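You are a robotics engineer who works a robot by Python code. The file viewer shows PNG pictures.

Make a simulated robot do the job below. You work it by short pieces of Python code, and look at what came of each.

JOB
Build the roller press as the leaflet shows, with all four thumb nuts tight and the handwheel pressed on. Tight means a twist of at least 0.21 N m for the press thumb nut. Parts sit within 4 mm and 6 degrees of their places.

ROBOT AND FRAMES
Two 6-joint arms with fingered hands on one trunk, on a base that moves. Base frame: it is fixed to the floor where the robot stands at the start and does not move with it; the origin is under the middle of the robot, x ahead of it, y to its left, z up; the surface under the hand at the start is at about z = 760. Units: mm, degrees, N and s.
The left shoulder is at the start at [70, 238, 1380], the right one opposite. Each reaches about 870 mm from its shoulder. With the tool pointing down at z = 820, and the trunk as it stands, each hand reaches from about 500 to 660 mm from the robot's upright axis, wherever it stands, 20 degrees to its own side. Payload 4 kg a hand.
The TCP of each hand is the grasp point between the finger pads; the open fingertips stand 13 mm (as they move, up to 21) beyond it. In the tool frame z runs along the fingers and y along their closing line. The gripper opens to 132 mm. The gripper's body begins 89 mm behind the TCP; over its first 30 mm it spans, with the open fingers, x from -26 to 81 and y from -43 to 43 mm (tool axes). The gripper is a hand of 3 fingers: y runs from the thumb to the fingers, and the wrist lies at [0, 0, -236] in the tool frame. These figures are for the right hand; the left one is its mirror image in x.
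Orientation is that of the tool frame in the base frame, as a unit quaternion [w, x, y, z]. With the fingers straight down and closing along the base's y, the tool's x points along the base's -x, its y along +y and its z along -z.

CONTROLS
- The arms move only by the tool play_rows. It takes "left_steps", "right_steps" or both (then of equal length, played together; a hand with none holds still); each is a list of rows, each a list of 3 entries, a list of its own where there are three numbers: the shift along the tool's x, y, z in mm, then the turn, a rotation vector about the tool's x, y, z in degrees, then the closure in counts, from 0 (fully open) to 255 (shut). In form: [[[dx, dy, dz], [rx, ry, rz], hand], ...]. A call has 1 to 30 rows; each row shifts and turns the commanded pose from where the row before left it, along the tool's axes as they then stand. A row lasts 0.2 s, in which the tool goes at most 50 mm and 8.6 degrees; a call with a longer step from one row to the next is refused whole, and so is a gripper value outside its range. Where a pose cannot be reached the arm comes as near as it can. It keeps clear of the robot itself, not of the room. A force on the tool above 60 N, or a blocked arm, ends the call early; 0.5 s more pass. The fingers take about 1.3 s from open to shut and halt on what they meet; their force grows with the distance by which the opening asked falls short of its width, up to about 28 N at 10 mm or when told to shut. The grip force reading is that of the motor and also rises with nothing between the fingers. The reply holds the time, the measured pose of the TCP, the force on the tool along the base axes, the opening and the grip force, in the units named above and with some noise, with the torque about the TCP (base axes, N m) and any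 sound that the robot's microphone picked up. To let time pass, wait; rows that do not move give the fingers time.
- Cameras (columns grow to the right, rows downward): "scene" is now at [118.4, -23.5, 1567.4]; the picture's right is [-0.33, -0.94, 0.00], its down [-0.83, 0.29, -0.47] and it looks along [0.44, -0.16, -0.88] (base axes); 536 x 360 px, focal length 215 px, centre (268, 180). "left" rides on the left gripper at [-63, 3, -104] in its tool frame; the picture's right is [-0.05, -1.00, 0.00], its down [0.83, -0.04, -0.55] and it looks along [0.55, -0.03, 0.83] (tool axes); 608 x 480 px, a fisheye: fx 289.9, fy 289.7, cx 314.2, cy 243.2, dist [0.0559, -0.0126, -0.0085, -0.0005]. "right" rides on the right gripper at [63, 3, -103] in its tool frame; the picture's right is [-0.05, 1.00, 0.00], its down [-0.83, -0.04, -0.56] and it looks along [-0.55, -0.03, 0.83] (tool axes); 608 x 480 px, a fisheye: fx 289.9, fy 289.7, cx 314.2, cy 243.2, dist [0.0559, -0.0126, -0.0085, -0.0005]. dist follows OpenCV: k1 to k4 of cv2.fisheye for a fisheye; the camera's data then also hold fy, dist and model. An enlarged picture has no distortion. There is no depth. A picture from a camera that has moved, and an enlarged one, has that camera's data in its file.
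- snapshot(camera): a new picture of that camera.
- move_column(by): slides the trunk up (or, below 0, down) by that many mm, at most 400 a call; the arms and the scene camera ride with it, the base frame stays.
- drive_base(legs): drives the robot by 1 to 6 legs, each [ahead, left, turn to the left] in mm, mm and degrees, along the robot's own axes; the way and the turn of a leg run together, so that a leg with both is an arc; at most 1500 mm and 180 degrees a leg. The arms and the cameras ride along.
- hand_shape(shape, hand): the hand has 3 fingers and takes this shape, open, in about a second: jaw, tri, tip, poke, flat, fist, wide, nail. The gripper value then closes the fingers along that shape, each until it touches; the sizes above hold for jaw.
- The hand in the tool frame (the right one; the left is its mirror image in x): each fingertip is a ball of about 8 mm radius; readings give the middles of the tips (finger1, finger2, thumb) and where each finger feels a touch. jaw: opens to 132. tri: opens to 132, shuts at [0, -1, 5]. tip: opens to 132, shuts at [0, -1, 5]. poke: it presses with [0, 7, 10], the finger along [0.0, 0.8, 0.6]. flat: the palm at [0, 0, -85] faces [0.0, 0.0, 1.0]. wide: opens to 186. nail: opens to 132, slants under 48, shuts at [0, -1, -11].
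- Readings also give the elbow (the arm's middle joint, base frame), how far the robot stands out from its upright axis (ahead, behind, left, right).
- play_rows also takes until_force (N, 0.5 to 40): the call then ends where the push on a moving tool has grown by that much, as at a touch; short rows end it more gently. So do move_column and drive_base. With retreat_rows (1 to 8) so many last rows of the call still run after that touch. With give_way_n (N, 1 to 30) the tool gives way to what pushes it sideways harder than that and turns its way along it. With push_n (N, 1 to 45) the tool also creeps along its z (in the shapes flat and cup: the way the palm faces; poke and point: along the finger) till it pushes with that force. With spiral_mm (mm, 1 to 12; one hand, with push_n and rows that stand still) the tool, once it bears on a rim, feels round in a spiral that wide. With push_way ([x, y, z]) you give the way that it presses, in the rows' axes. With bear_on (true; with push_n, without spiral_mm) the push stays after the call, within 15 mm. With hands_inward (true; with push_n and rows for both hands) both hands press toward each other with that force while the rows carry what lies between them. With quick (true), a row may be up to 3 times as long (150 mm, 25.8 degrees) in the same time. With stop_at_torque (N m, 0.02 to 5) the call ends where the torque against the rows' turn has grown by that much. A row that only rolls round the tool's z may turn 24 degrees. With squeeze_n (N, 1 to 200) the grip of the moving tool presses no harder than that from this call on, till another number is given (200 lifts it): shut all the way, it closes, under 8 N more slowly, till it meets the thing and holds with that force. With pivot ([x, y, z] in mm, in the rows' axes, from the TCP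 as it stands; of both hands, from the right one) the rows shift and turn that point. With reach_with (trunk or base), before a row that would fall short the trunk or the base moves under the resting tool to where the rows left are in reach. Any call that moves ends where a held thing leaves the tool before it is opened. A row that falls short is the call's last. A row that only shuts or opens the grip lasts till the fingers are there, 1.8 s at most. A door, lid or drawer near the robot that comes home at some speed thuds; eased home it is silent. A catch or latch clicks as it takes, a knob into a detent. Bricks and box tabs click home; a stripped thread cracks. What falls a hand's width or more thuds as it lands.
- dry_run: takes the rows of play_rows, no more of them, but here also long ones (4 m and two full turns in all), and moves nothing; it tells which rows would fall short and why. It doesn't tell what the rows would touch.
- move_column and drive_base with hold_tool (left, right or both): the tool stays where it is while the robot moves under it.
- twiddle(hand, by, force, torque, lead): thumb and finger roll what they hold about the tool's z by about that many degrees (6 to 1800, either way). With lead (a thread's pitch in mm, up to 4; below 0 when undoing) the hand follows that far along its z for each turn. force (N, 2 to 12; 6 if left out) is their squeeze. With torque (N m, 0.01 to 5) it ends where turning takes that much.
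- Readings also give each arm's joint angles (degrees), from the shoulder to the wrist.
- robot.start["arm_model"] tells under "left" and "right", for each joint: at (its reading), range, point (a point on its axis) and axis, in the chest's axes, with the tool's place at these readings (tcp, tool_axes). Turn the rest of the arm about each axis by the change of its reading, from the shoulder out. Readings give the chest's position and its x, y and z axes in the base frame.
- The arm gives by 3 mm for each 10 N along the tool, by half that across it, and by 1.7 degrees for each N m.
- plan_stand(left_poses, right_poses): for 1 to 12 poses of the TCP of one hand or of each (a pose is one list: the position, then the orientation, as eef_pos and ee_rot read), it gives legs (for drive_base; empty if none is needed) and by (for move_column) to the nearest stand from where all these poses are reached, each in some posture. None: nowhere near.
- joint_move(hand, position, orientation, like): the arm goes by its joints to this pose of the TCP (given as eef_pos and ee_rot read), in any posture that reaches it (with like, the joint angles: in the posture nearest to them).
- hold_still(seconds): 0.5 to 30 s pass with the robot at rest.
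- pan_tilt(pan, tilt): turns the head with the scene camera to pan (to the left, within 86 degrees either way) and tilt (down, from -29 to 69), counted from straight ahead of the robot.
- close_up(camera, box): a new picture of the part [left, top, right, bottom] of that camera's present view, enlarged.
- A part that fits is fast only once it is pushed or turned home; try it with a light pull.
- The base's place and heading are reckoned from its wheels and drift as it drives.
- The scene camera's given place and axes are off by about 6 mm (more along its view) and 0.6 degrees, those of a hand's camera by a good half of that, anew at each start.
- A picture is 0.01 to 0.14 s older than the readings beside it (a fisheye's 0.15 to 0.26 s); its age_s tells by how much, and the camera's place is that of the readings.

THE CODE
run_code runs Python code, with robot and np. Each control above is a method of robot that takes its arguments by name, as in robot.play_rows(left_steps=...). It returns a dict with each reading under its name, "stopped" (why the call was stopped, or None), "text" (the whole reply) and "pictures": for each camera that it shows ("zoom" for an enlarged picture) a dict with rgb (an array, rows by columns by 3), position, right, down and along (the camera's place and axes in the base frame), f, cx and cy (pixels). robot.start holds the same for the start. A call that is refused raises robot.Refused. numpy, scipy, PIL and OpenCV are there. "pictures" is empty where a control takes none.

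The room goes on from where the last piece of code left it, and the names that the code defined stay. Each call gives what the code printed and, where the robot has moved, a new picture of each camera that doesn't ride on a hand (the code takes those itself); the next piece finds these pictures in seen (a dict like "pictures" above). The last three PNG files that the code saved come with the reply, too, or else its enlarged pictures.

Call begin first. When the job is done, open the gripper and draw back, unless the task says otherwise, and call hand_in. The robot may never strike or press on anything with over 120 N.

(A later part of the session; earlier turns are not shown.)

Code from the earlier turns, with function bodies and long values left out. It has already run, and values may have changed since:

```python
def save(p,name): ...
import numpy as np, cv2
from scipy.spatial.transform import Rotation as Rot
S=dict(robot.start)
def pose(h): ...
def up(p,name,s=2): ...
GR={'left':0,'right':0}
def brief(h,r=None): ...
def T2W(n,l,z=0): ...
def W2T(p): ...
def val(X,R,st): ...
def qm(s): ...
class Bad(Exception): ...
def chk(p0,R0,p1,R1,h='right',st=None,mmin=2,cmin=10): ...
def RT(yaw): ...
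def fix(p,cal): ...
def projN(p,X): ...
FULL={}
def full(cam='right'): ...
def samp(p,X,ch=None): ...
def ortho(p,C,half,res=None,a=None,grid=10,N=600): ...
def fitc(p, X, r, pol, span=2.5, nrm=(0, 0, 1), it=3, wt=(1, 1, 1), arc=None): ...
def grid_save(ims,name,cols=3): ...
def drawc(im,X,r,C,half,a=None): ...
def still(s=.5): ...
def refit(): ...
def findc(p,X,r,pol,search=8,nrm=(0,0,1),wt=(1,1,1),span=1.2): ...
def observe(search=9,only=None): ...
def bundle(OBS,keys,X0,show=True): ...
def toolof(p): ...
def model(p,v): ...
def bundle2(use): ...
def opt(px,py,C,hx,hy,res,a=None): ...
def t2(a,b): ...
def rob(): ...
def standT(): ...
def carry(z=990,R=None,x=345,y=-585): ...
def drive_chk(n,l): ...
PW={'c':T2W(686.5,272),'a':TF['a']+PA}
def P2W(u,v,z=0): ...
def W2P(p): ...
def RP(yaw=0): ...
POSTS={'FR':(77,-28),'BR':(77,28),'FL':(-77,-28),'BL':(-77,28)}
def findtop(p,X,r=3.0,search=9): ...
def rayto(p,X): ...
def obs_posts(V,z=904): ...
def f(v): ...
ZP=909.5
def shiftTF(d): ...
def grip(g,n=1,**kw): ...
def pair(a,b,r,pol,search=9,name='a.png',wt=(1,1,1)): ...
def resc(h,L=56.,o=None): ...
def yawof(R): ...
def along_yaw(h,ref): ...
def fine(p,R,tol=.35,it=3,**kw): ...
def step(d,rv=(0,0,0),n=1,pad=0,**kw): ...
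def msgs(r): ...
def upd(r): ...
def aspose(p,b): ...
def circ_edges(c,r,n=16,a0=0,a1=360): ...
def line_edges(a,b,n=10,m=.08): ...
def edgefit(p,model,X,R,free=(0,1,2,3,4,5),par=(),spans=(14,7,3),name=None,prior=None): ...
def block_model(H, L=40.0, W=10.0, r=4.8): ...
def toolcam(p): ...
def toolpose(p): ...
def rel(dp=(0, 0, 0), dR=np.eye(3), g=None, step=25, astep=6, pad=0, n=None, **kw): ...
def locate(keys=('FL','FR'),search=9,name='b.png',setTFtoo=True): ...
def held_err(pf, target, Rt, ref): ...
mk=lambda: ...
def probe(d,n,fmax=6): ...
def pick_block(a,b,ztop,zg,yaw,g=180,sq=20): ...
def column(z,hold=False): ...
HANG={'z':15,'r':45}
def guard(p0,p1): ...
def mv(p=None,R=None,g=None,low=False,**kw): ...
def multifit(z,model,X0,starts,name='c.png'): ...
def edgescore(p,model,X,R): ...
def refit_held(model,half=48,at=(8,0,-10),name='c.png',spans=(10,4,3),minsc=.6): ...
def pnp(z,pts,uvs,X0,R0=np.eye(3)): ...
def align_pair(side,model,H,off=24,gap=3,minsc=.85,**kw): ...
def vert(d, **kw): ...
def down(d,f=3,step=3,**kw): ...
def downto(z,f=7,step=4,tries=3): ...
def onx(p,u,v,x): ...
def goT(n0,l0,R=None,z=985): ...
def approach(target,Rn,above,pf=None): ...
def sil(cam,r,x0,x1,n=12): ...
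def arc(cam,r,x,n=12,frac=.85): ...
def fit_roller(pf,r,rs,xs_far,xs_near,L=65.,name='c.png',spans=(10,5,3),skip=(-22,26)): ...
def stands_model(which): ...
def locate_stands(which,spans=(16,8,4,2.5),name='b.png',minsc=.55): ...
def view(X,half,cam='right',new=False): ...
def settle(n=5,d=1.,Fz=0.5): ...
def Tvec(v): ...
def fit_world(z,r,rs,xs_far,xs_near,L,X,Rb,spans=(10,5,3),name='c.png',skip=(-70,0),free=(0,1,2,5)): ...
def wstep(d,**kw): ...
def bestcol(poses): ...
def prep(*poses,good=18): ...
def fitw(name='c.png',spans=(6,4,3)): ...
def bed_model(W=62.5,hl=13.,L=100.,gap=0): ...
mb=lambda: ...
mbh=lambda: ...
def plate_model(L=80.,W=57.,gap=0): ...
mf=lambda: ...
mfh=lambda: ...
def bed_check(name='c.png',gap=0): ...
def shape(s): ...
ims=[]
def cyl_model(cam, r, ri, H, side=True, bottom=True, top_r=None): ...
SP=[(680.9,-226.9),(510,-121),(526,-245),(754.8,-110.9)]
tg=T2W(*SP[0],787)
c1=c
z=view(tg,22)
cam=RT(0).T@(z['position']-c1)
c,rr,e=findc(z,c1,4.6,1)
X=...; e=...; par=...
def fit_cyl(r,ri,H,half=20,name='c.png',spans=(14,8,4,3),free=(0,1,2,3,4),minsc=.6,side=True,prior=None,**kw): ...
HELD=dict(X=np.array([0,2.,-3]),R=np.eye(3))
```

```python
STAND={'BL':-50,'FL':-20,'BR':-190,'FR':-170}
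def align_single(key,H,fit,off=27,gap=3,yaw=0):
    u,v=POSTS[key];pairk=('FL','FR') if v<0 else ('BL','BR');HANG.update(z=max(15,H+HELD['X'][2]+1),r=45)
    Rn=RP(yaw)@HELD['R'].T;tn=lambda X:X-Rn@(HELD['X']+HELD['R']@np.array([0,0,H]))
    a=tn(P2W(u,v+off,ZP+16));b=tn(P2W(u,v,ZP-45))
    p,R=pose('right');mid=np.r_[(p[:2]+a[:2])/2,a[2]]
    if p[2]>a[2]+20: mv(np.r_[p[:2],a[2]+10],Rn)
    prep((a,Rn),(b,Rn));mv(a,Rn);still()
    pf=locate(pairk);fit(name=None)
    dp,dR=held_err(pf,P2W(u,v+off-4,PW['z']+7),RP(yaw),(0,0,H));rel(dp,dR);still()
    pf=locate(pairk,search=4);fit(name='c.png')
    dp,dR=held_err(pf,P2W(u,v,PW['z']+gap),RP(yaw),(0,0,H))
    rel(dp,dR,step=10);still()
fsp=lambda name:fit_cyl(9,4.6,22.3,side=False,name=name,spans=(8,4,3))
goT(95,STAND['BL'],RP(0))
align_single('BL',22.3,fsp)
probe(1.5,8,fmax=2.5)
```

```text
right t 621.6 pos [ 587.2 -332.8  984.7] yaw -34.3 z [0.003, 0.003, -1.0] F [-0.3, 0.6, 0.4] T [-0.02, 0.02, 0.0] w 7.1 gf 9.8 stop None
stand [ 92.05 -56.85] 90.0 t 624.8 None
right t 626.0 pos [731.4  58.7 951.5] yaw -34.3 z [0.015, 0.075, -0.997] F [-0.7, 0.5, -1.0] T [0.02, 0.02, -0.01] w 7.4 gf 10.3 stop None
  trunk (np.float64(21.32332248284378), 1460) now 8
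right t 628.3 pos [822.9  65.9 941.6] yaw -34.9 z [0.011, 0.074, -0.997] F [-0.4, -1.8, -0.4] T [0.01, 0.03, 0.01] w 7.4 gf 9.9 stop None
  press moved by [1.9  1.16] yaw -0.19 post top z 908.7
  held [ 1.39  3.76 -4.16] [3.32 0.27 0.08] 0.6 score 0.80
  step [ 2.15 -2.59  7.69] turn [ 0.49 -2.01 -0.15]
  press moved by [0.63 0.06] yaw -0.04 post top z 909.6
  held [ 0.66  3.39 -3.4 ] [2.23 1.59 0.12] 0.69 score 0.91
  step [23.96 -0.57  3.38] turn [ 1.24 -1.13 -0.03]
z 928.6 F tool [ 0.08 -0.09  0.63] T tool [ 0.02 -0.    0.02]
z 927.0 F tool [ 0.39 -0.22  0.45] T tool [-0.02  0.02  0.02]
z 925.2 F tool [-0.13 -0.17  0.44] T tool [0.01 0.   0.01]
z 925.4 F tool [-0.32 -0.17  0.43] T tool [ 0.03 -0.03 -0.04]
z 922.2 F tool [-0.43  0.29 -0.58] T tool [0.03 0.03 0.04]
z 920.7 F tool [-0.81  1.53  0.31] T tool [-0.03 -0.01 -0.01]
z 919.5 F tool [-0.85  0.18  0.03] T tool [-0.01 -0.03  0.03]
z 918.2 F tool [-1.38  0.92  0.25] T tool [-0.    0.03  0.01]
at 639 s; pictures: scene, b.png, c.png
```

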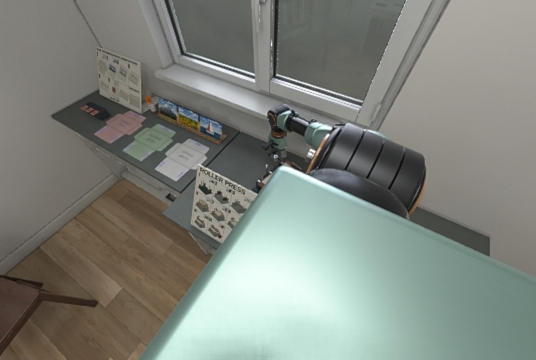

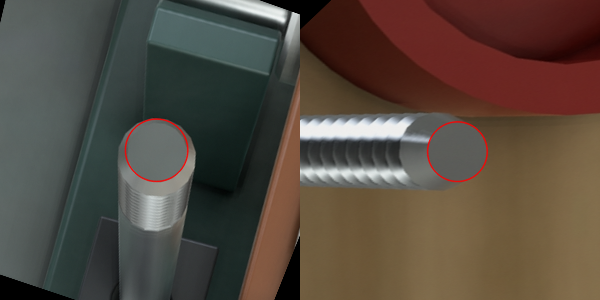

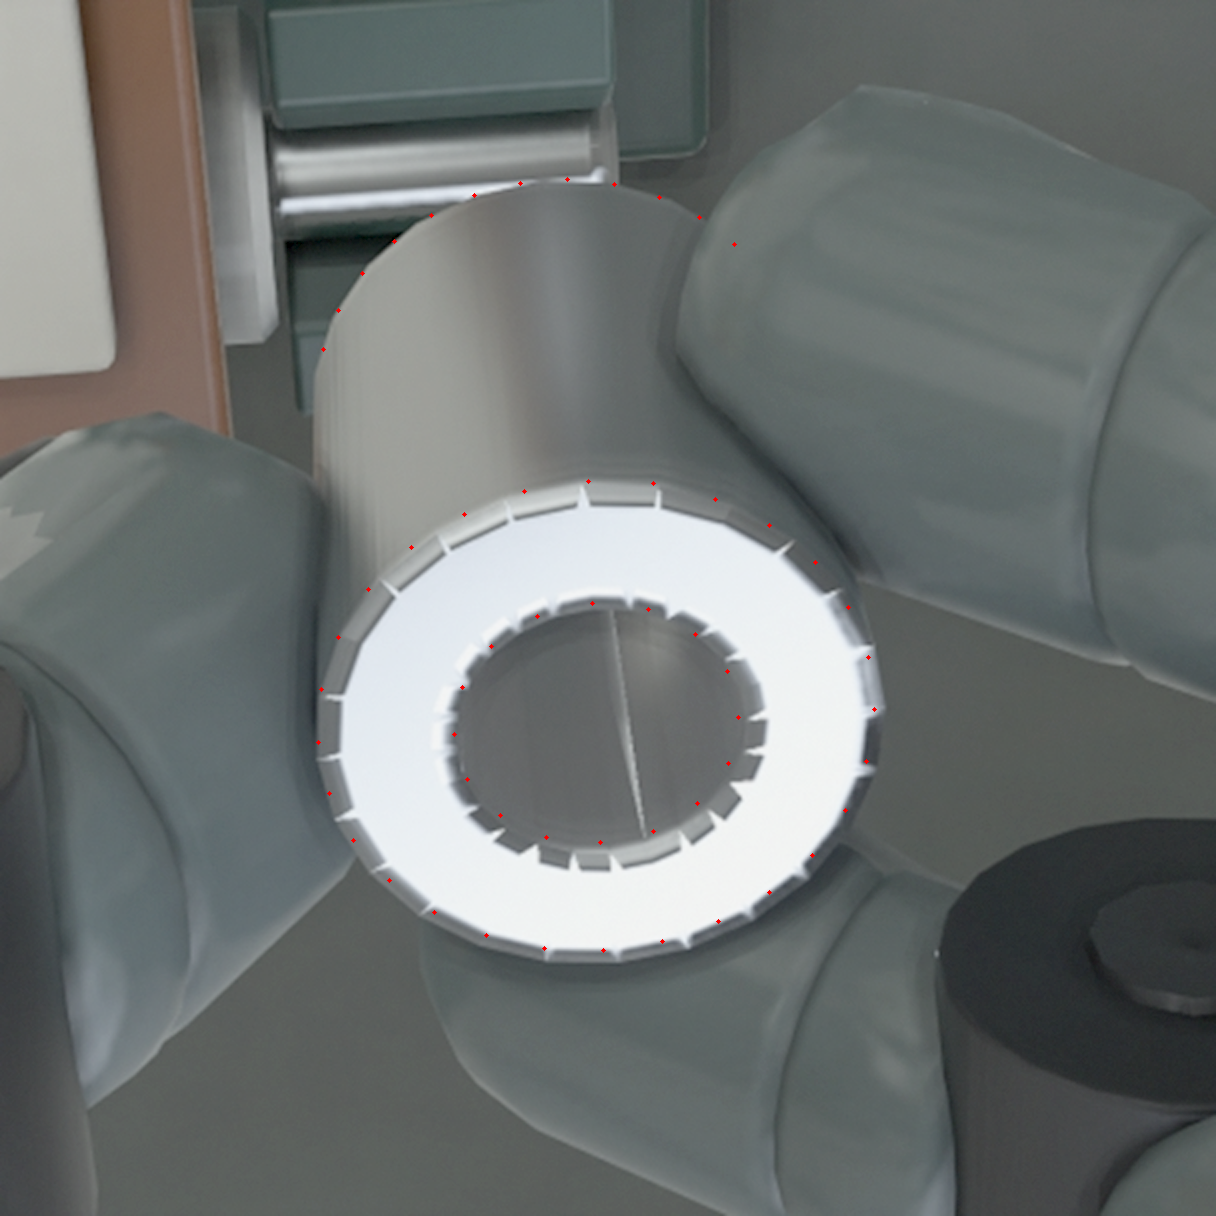

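```python
def finish_spacer(z=870):
    F=pose('right')[1].T@np.array(S['right_mean force']);rel((np.clip(F[0]*.5,-.8,.8),np.clip(F[1]*.5,-.8,.8),0))
    if not downto(z,5,3): raise Bad('stuck')
    grip(195,n=2);still();pf=full();t,R=toolpose(pf);up(view(t+R@[0,0,10],45),'a.png',1)
    vert(-70,step=12,until_force=4);HANG.update(z=15,r=45)
finish_spacer()
```

```text
right t 643.0 pos [801.7  78.1 870.2] yaw -34.7 z [0.044, 0.02, -0.999] F [2.3, 0.7, 0.7] T [-0.01, 0.01, 0.0] w 7.4 gf 9.7 stop None
grip 195 w 32.4 gf 0.0 tips [[12.7, 22.9, 5.0], [-11.9, 24.1, 4.8], [0.1, -24.4, 3.3]]
at 648 s; pictures: scene, a.png
```

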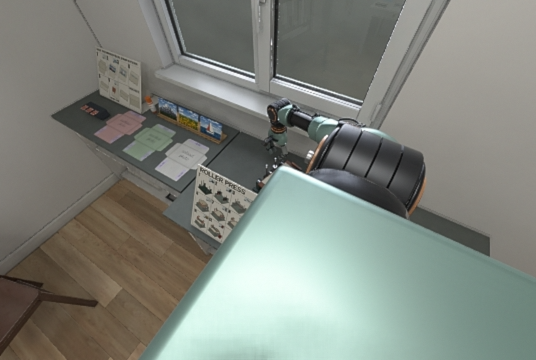

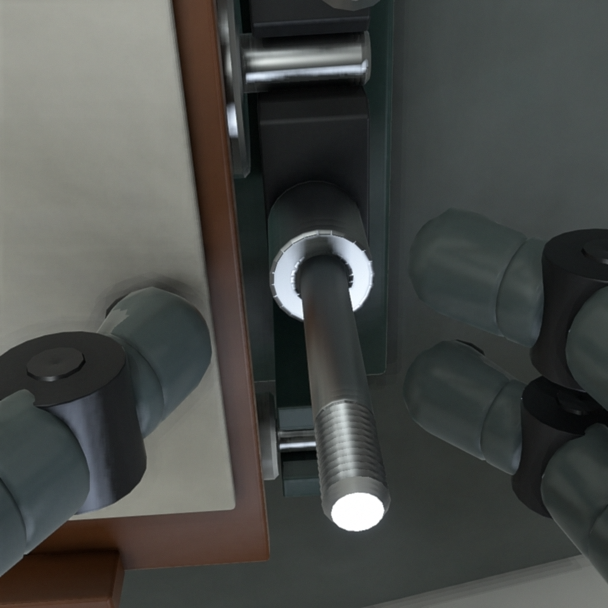

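```python
def pick_cyl(nl,ztop,r,ri,H,yaw,dz,g=185,sq=10,yoff=2.,n0=None,xoff=-1.,side=False):
    n0=n0 if n0 is not None else float(np.clip(nl[0]-560,20,80))
    goT(n0,nl[1]-340,RT(yaw))
    tg=T2W(*nl,ztop);Rn=RT(yaw);a=tg+[0,0,75]
    p,R=pose('right');mid=np.r_[a[:2],920]
    prep((mid,Rn),good=8);mv(mid,Rn,g=g,quiet=True);prep((a,Rn),(tg,Rn));mv(a,Rn,quiet=True);still();full();z=view(tg,28)
    c,rr,e=findc(z,tg,ri,1,11);print('  found',W2T(c),round(rr,2),round(e,2))
    if e>.2 or abs(rr-ri)>.4: save(z,'c.png');raise Bad('not found')
    shiftTF(c-tg)
    approach(c-Rn@[xoff,yoff,0],Rn,25);still();full();z=view(c,22)
    c,rr,e=findc(z,c,ri,1,4);print('  found',W2T(c),round(rr,2),round(e,2))
    approach(c-Rn@[xoff,yoff,0],Rn,18);down(18+dz,3,3)
    if S['stopped']: print(S.get('right_touch'));raise Bad('touch')
    grip(255,n=2,squeeze_n=sq);still(1);print(S.get('right_touch'));brief('right')
    vert(-15,step=5);vert(-50);still();full()
    HELD.update(X=np.array([0,yoff+1,-dz-1.]),R=np.eye(3));fit_cyl(r,ri,H,side=side,half=r*2.2)
fsp=lambda name:fit_cyl(9,4.6,22.3,side=False,name=name,spans=(8,4,3),prior=[.02,.02,30,10,10],minsc=.5)
pick_cyl((510,-121),787.5,9,4.6,22.3,-60,3)
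```

```text
right t 650.0 pos [799.4  78.7 985. ] yaw -34.7 z [0.046, 0.019, -0.999] F [-0.1, -0.1, 0.1] T [0.02, -0.04, 0.05] w 31.0 gf 0.0 stop None
right t 651.8 pos [731.4  60.1 986.8] yaw -79.9 z [-0.002, -0.009, -1.0] F [-0.4, -0.3, 0.3] T [0.01, 0.0, 0.0] w 31.0 gf 0.1 stop None
stand [  19.25 -454.97] 89.9 t 654.9 None
  found [ 512.79 -122.76  787.5 ] 4.62 0.02
  found [ 511.   -121.72  787.5 ] 4.6 0.01
right t 662.2 pos [ 439.2 -271.6  785.3] yaw -79.7 z [-0.001, 0.006, -1.0] F [-0.4, -0.4, -0.1] T [0.0, 0.01, 0.02] w 36.5 gf 0.0 stop None
grip 255 w 7.7 gf 7.3 tips [[11.6, 11.4, 5.3], [-11.7, 8.7, 5.6], [0.4, -14.1, 3.6]]
[[6.5, 5.4, 4.5], [-8.1, 5.0, 4.9], [0.0, -7.3, 4.0]]
right t 665.1 pos [ 439.1 -272.   785.4] yaw -79.8 z [-0.001, 0.006, -1.0] F [1.0, -0.3, -0.2] T [-0.03, 0.02, 0.01] w 7.6 gf 10.2 stop None
  held [-1.64  2.11 -1.98] [ 2.4   2.31 -0.01] 0.23 score 0.89
at 668 s; pictures: scene, c.png
```

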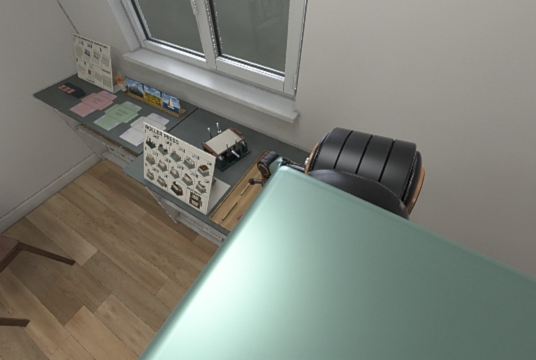

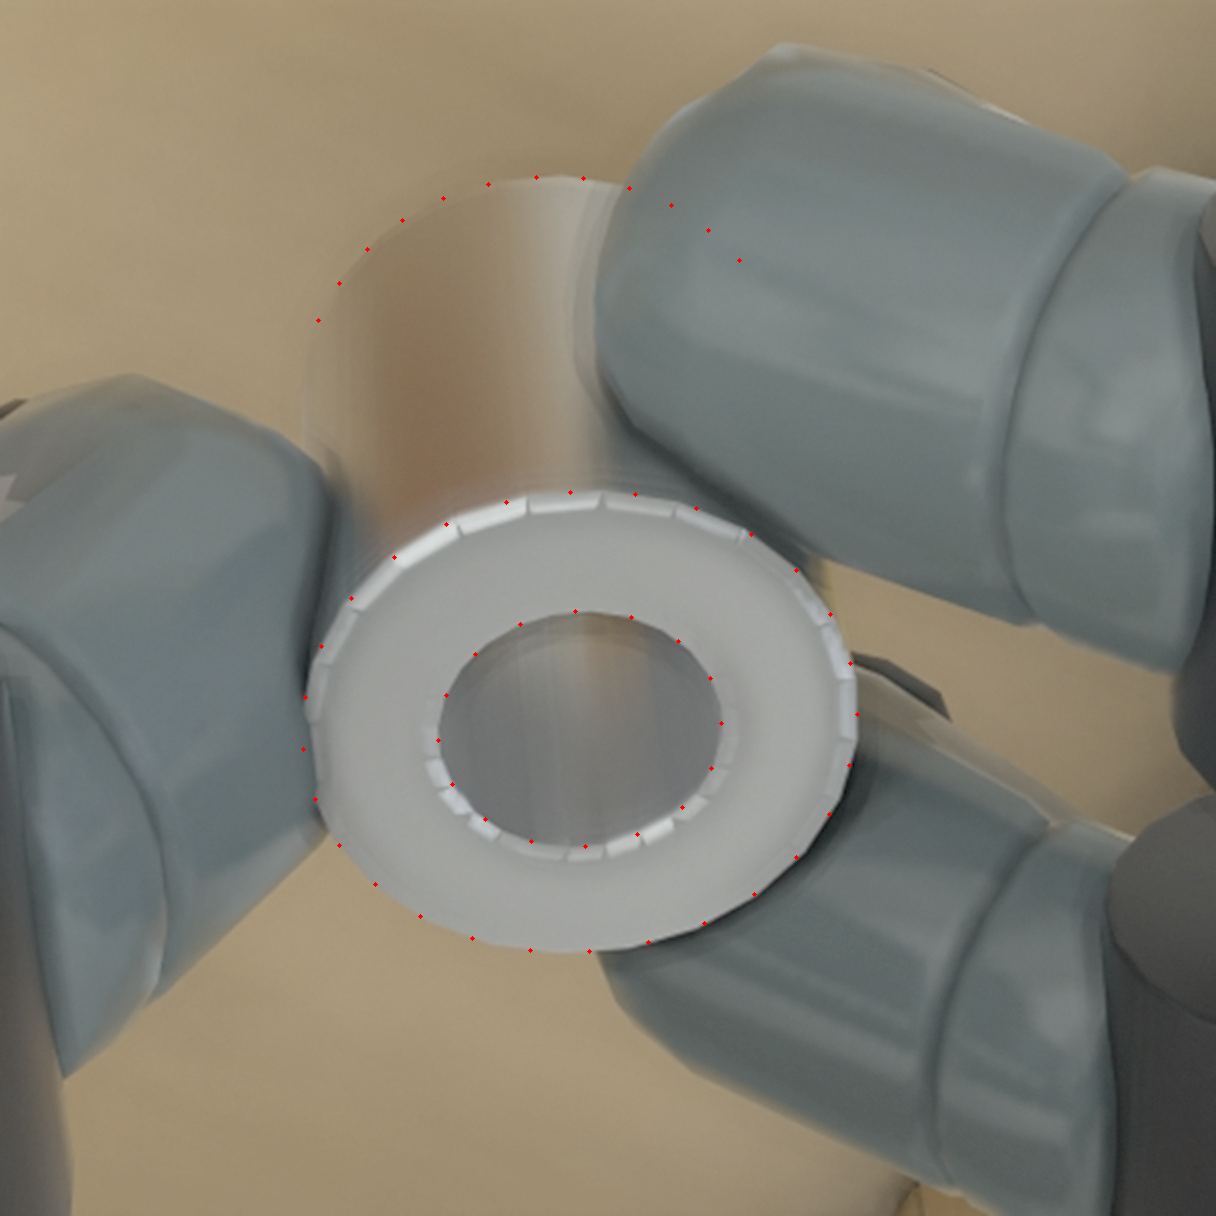

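```python
def enter(n=8,d=1.5,fmax=2.5):
    F0=None
    for i in range(n):
        vert(d,pad=3);F=np.array(S['right_mean force']);p,R=pose('right')
        print('z %.1f'%p[2],R.T@F,end='; ')
        if F[2]>fmax: print();return False
    print();return True
goT(95,STAND['FL'],RP(0))
align_single('FL',22.3,fsp)
if enter(): finish_spacer()
```

```text
right t 670.5 pos [ 527.8 -291.3  984.9] yaw -34.9 z [-0.002, -0.008, -1.0] F [-0.2, 0.6, -1.1] T [-0.04, 0.0, 0.0] w 8.2 gf 9.2 stop None
stand [ 96.22 -15.43] 89.8 t 673.7 None
right t 675.0 pos [748.4  89.5 956. ] yaw -34.8 z [0.053, 0.009, -0.999] F [-0.1, -0.1, -0.4] T [0.03, -0.02, 0.0] w 8.0 gf 9.9 stop None
right t 675.8 pos [776.9  95.1 946.9] yaw -34.8 z [0.06, 0.011, -0.998] F [-0.3, 0.3, -0.3] T [-0.01, -0.04, 0.05] w 8.0 gf 10.1 stop None
  press moved by [1.45 2.99] yaw -0.18 post top z 908.6
  held [-1.63  2.11 -1.95] [ 2.38  1.49 -0.02] 0.79 score 0.79
  step [ 0.65 -1.91 10.51] turn [0.08 1.04 0.33]
  press moved by [1.01 0.14] yaw -0.11 post top z 909.2
  held [-1.65  2.12 -1.93] [ 2.42  1.51 -0.02] 0.85 score 0.77
  step [22.15 -0.64  3.04] turn [ 0.34 -0.15  0.28]
z 930.7 [-0.12  0.16  0.43]; z 929.3 [ 0.02 -0.08  0.66]; z 928.0 [0.15 0.4  0.52]; z 927.3 [0.06 0.27 0.36]; z 925.4 [-0.11  0.03  0.28]; z 923.4 [-0.19  0.22  0.19]; z 922.6 [0.29 0.08 0.3 ]; z 920.7 [ 0.1  -0.12 -0.03]; 
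right t 690.3 pos [757.  105.5 869.7] yaw -35.2 z [0.048, 0.014, -0.999] F [-0.1, -0.5, 0.0] T [0.01, -0.02, 0.03] w 8.4 gf 9.8 stop None
grip 195 w 31.7 gf 0.0 tips [[11.6, 22.9, 5.1], [-12.6, 23.0, 4.8], [0.6, -25.3, 4.0]]
at 695 s; pictures: scene, b.png, c.png, a.png
```

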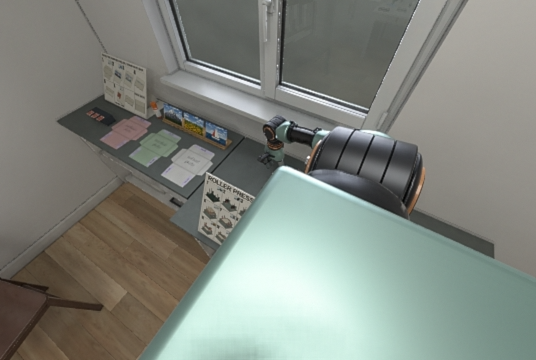

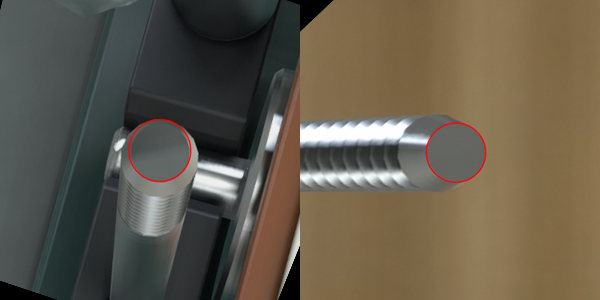

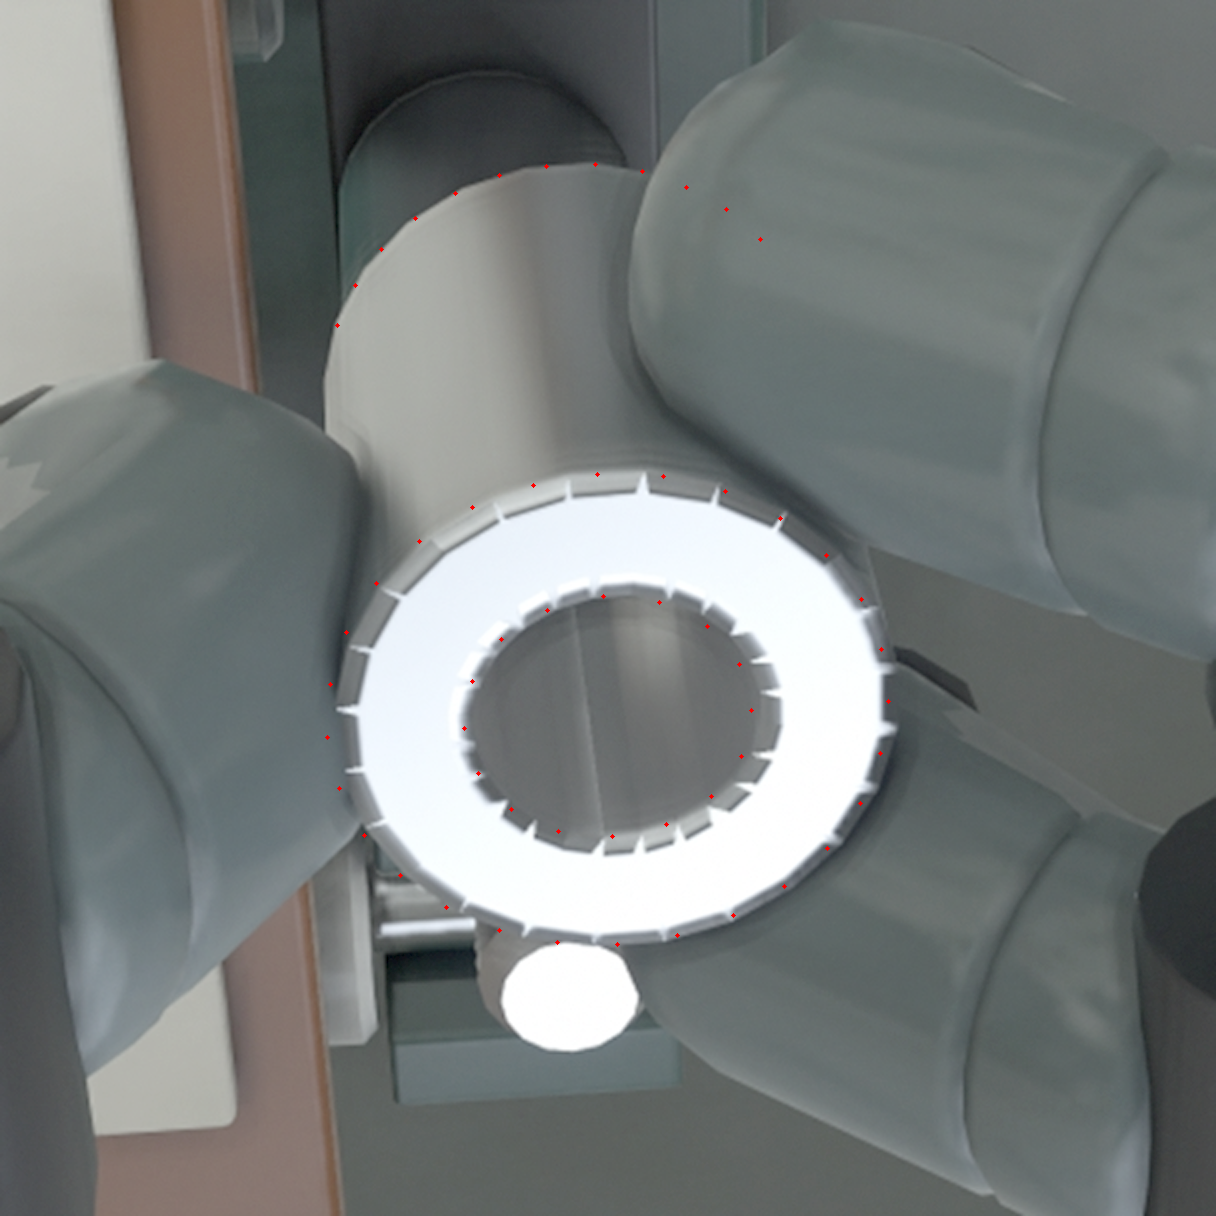

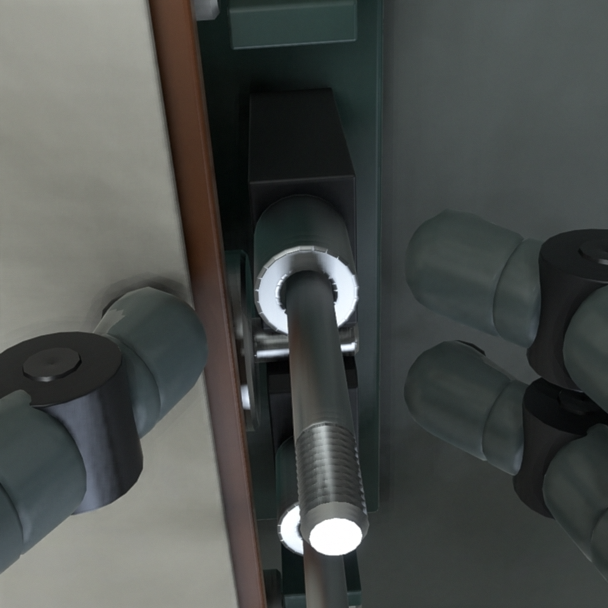

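```python
pick_cyl((526,-245),787.5,9,4.6,22.3,-20,2.5,g=197)
goT(95,STAND['BR'],RP(0))
align_single('BR',22.3,fsp)
if enter(): finish_spacer()
```

```text
right t 697.2 pos [757.4 105.  984.7] yaw -35.4 z [0.051, 0.015, -0.999] F [-0.1, 0.1, 0.1] T [-0.02, 0.0, 0.0] w 32.0 gf 0.0 stop None
right t 698.0 pos [753.2  93.6 984.7] yaw -39.9 z [-0.012, 0.002, -1.0] F [1.0, 0.0, 0.6] T [-0.02, -0.01, 0.01] w 32.0 gf 0.0 stop None
stand [  13.62 -578.86] 90.0 t 701.5 None
  found [ 524.98 -246.24  787.5 ] 4.61 0.0
  found [ 526.37 -246.13  787.5 ] 4.62 0.0
right t 708.4 pos [ 410.4 -398.1  783.1] yaw -40.0 z [0.001, -0.003, -1.0] F [0.1, -0.1, -0.2] T [0.03, -0.02, 0.02] w 29.8 gf 0.0 stop None
grip 255 w 8.8 gf 6.8 tips [[12.0, 10.9, 6.1], [-12.5, 11.0, 4.8], [0.5, -13.6, 4.4]]
[[7.4, 6.3, 5.1], [-7.1, 5.5, 5.0], [0.5, -7.4, 4.0]]
right t 711.1 pos [ 409.8 -400.   782.3] yaw -40.0 z [0.001, -0.003, -1.0] F [-0.3, 0.8, 0.4] T [-0.04, -0.01, 0.01] w 8.9 gf 9.0 stop None
  held [-0.89  2.43 -5.13] [ 1.67 -1.88  0.01] 0.21 score 0.88
right t 715.4 pos [ 481.3 -412.2  985.2] yaw -35.3 z [0.004, 0.001, -1.0] F [-0.2, 0.0, -0.2] T [0.01, 0.02, 0.04] w 8.7 gf 10.4 stop None
stand [  94.4  -194.35] 90.1 t 718.5 None
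right t 719.6 pos [687.4 -74.8 952.6] yaw -35.2 z [-0.006, 0.042, -0.999] F [0.3, -0.7, 0.0] T [-0.01, -0.01, -0.04] w 8.7 gf 10.1 stop None
right t 720.6 pos [734.2 -67.9 943.7] yaw -35.2 z [-0.015, 0.04, -0.999] F [-0.4, -0.2, 0.1] T [0.03, 0.0, -0.01] w 8.7 gf 10.0 stop None
  press moved by [ 0.18 -2.14] yaw -0.29 post top z 908.3
  held [-1.44  2.75 -5.15] [ 1.67 -1.26  0.02] 0.54 score 0.91
  step [ 6.08 -1.99 11.85] turn [-0.29 -0.55  0.27]
  press moved by [0.34 0.07] yaw 0.11 post top z 908.8
  held [-1.61  2.69 -5.14] [1.74 0.37 0.04] 0.27 score 0.91
  step [22.33 -0.22  5.13] turn [-0.12 -2.07  0.19]
z 925.5 [0.37 0.21 0.28]; z 924.2 [-0.02  0.1   0.21]; z 923.4 [-0.04 -0.06  0.42]; z 921.9 [0.29 0.09 0.17]; z 919.2 [-0.11  0.12  0.42]; z 916.7 [0.09 0.17 0.12]; z 917.2 [-0.09 -0.07 -0.17]; z 915.2 [-0.37 -0.18  0.38]; 
right t 735.1 pos [710.9 -53.2 870.1] yaw -35.5 z [0.026, 0.027, -0.999] F [-0.6, 0.0, -0.2] T [0.0, -0.01, 0.02] w 8.0 gf 7.3 stop None
grip 195 w 30.2 gf 0.1 tips [[11.9, 23.3, 5.1], [-11.5, 23.1, 6.3], [0.0, -24.0, 3.7]]
at 740 s; pictures: scene, b.png, c.png, a.png
```

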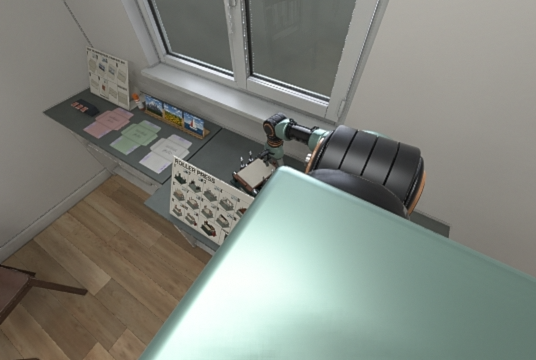

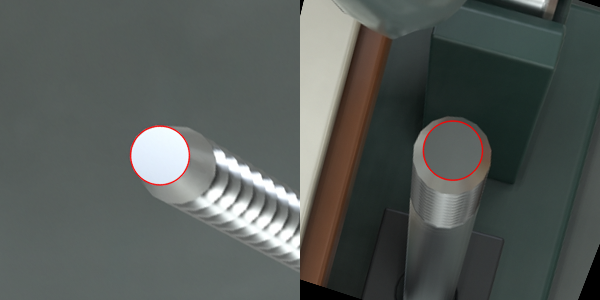

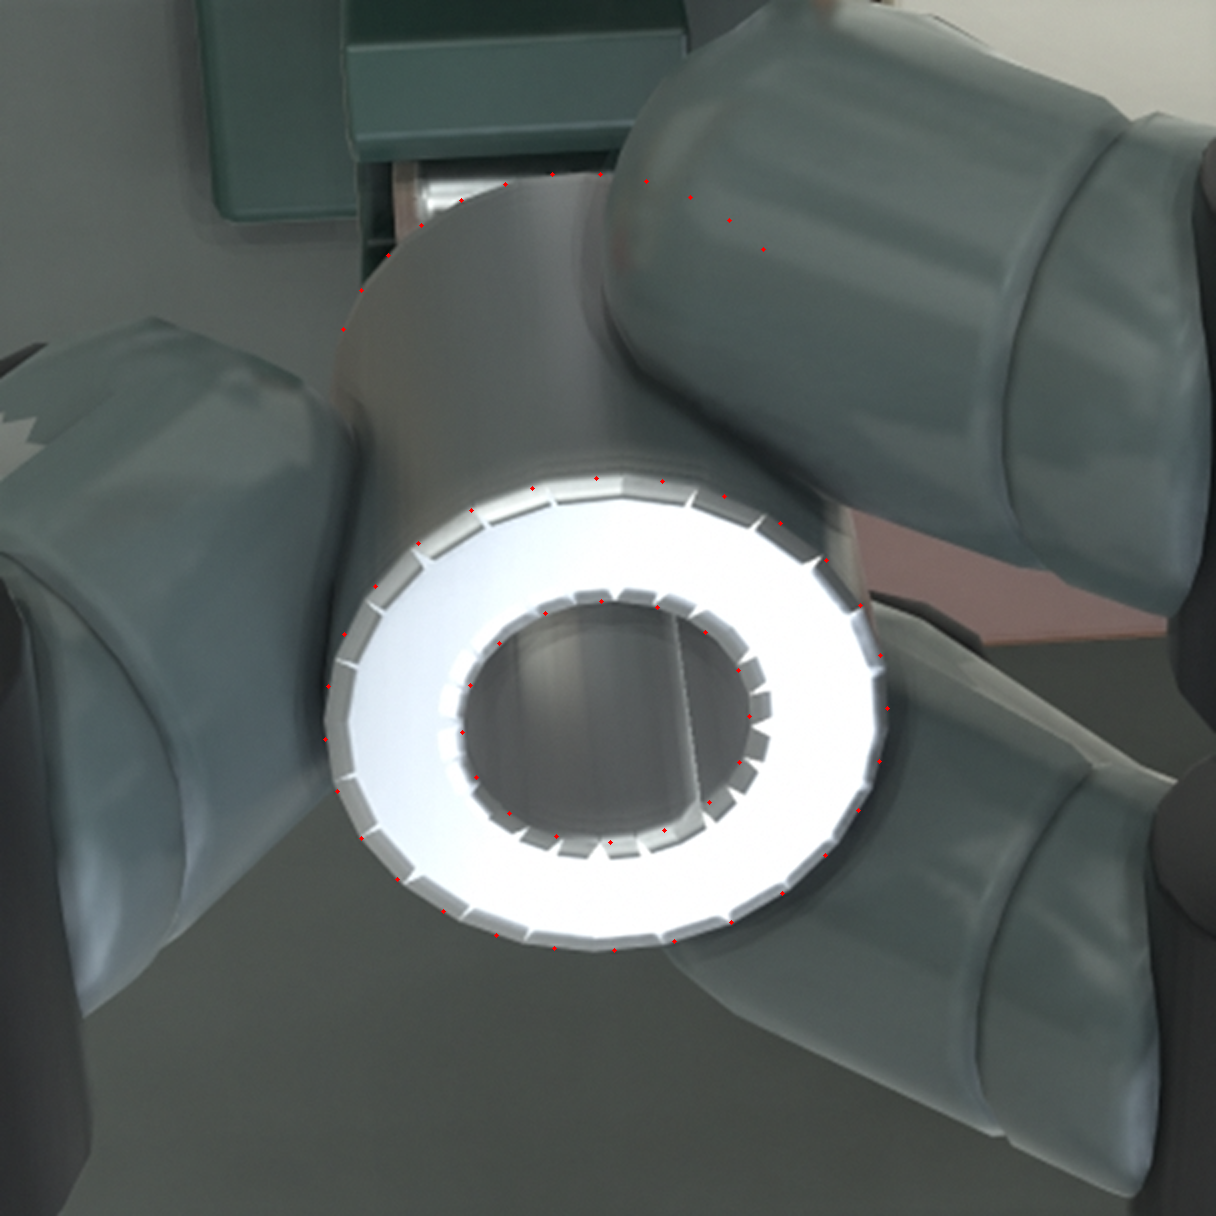

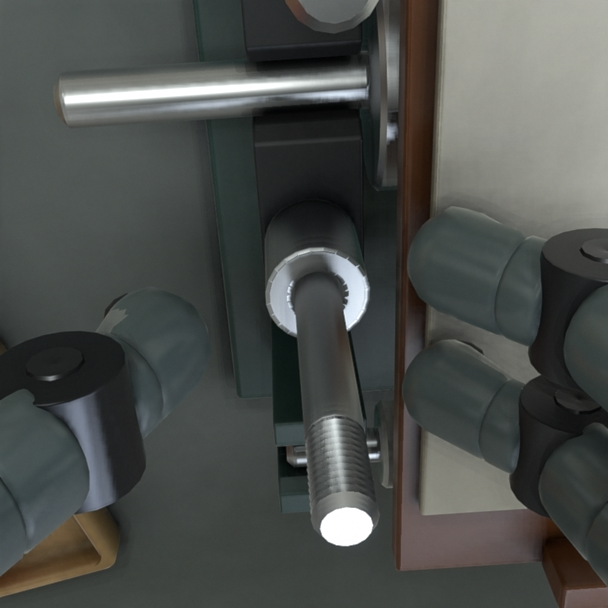

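```python
pick_cyl((754.8,-110.9),787.5,9,4.6,22.3,2,1.5,g=195,xoff=-3.3,yoff=1.5,n0=85)
```

```text
right t 741.2 pos [709.4 -54.1 985.9] yaw -35.6 z [0.026, 0.027, -0.999] F [0.3, 0.3, 0.3] T [0.0, -0.02, 0.01] w 30.2 gf 0.0 stop None
right t 742.2 pos [687.2 -76.7 985.8] yaw -17.6 z [0.005, -0.005, -1.0] F [0.0, -0.3, 0.3] T [0.04, 0.0, 0.01] w 30.2 gf 0.2 stop None
stand [  80.4  -447.28] 90.2 t 744.2 None
  trunk (np.float64(12.310880197234244), 1380) now -99
  found [ 749.51 -114.43  787.5 ] 4.6 0.0
  found [ 756.09 -110.86  787.5 ] 4.6 0.04
right t 753.7 pos [ 659.3 -350.8  786.4] yaw -17.9 z [0.001, 0.006, -1.0] F [0.1, 1.2, 0.0] T [0.0, -0.01, 0.02] w 30.2 gf 0.2 stop None
grip 255 w 7.5 gf 6.9 tips [[12.2, 11.9, 5.7], [-12.3, 10.9, 6.7], [-0.1, -12.8, 3.9]]
[[7.9, 6.8, 5.5], [-7.3, 7.2, 4.6], [-0.1, -6.0, 3.5]]
right t 756.2 pos [ 659.2 -350.9  786.3] yaw -17.9 z [0.001, 0.006, -1.0] F [-0.4, -0.1, -0.2] T [-0.03, 0.02, 0.02] w 8.1 gf 6.9 stop None
  held [-1.88  3.23 -1.4 ] [ 2.05  0.9  -0.  ] 0.26 score 0.93
at 759 s; pictures: scene, c.png
```

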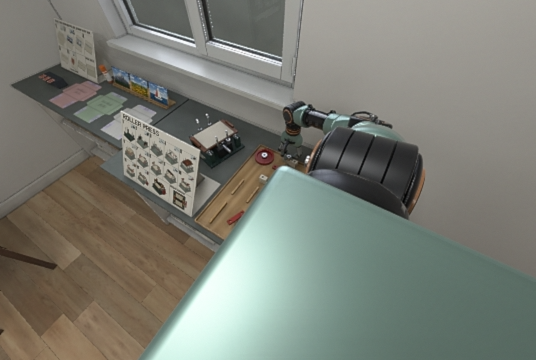

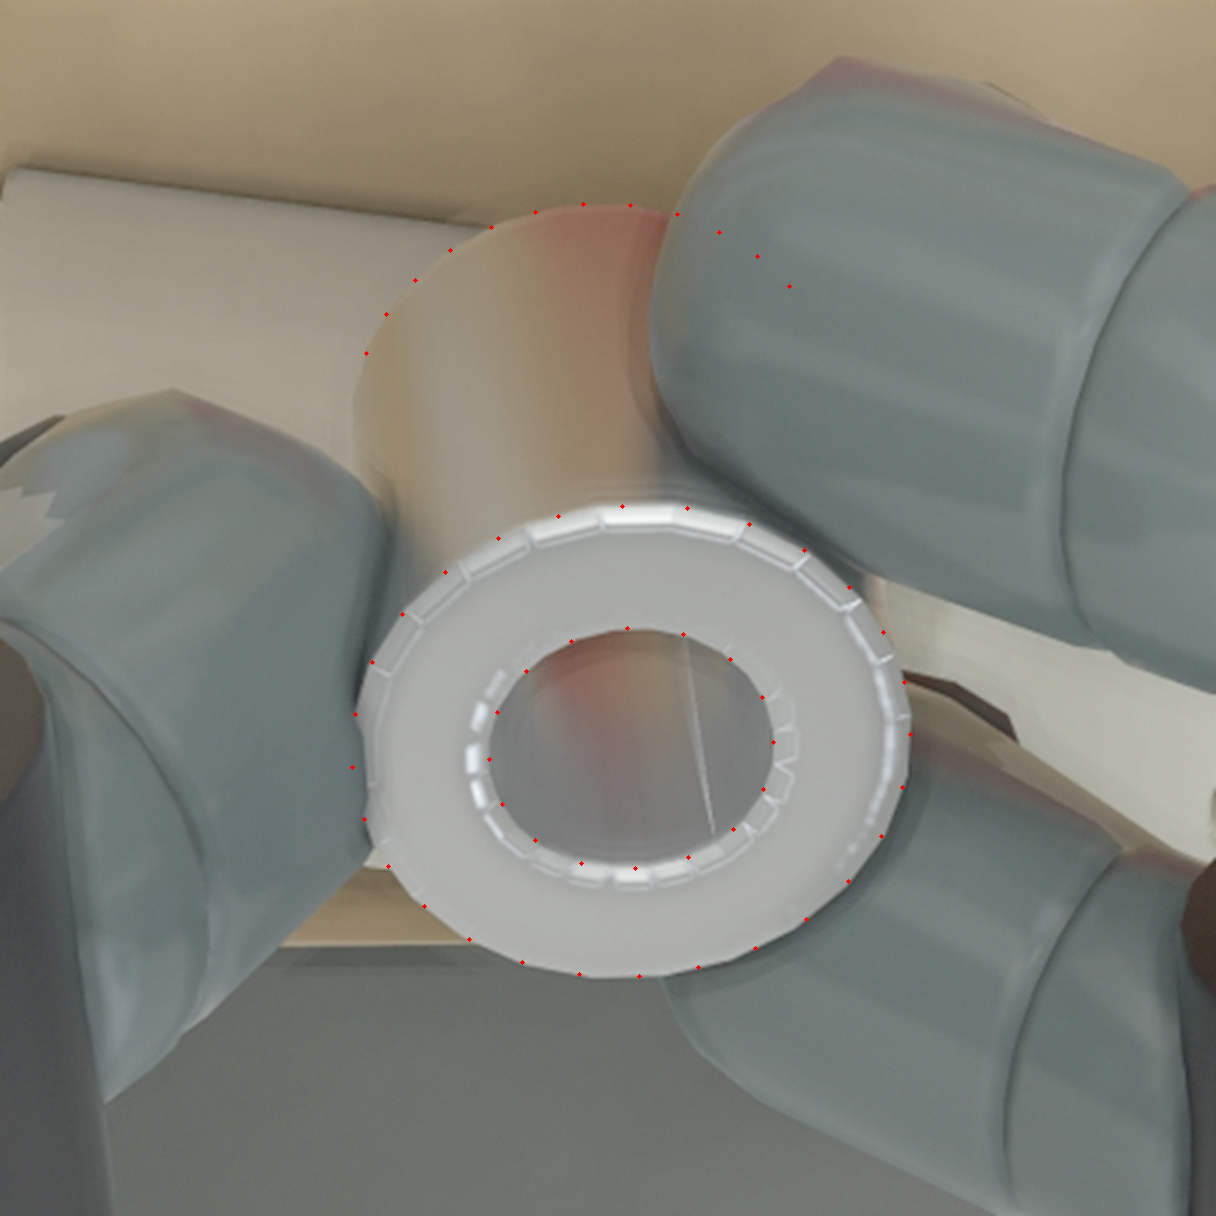

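```python
goT(95,STAND['FR'],RP(0))
align_single('FR',22.3,fsp)
if enter():
    finish_spacer();grip(0);mv(P2W(0,0,945),RP(0));still();bed_check()
```

```text
right t 761.7 pos [ 585.7 -312.   985.6] yaw -35.2 z [0.008, -0.002, -1.0] F [0.6, -0.6, -0.1] T [-0.02, -0.03, -0.01] w 8.4 gf 8.5 stop None
stand [  93.25 -168.71] 89.8 t 764.2 None
right t 764.9 pos [687.8 -57.6 956.6] yaw -35.3 z [0.033, 0.023, -0.999] F [0.0, 0.2, 0.8] T [0.0, 0.01, 0.02] w 7.9 gf 10.0 stop None
right t 765.7 pos [678.6 -38.1 945.3] yaw -35.3 z [0.033, 0.023, -0.999] F [0.5, 0.3, -0.6] T [-0.02, 0.02, -0.01] w 7.9 gf 10.0 stop None
  press moved by [-1.41  5.17] yaw -0.25 post top z 908.1
  held [-1.95  3.16 -1.72] [1.11 1.09 0.01] 0.28 score 0.88
  step [-2.53  1.65 11.51] turn [ 0.89 -0.31  0.26]
  press moved by [-0.    0.72] yaw -0.05 post top z 909.2
  held [-1.92  3.14 -1.71] [1.   1.12 0.01] 0.26 score 0.89
  step [22.47 -0.36  2.79] turn [ 0.34  0.4  -0.12]
z 930.7 [-0.19  0.23  0.42]; z 927.7 [-0.25  0.03  0.36]; z 926.7 [-0.04  0.24  0.12]; z 926.9 [0.2  0.4  0.18]; z 924.8 [ 0.17 -0.27  0.6 ]; z 922.7 [-0.1   0.08  0.15]; z 920.6 [ 0.05 -0.03  0.41]; z 918.2 [ 0.07 -0.03  0.73]; 
right t 780.5 pos [663.7 -23.5 872.4] yaw -35.7 z [0.026, 0.002, -1.0] F [-1.4, -1.2, -0.2] T [-0.01, -0.03, -0.01] w 8.3 gf 10.0 stop None
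grip 195 w 30.5 gf 0.0 tips [[11.6, 23.1, 5.1], [-12.5, 23.8, 4.2], [-0.1, -23.7, 4.0]]
grip 0 w 130.1 gf 0.1 tips [[12.6, 74.1, 5.2], [-11.1, 74.2, 4.8], [0.4, -74.1, 4.2]]
right t 788.2 pos [733.1  24.2 946. ] yaw -35.4 z [-0.002, 0.001, -1.0] F [0.5, 0.0, -0.2] T [-0.03, -0.03, -0.01] w 130.9 gf 0.1 stop None
  press moved by [-1.45 -0.55] yaw -0.11 post top z 908.3
bed [ -0.4    0.55 849.  ] yaw 0.20 0.29 1.0
felt [  0.28   0.39 851.84] yaw 0.23 0.03 1.0
at 789 s; pictures: scene, a.png, b.png, c.png
```

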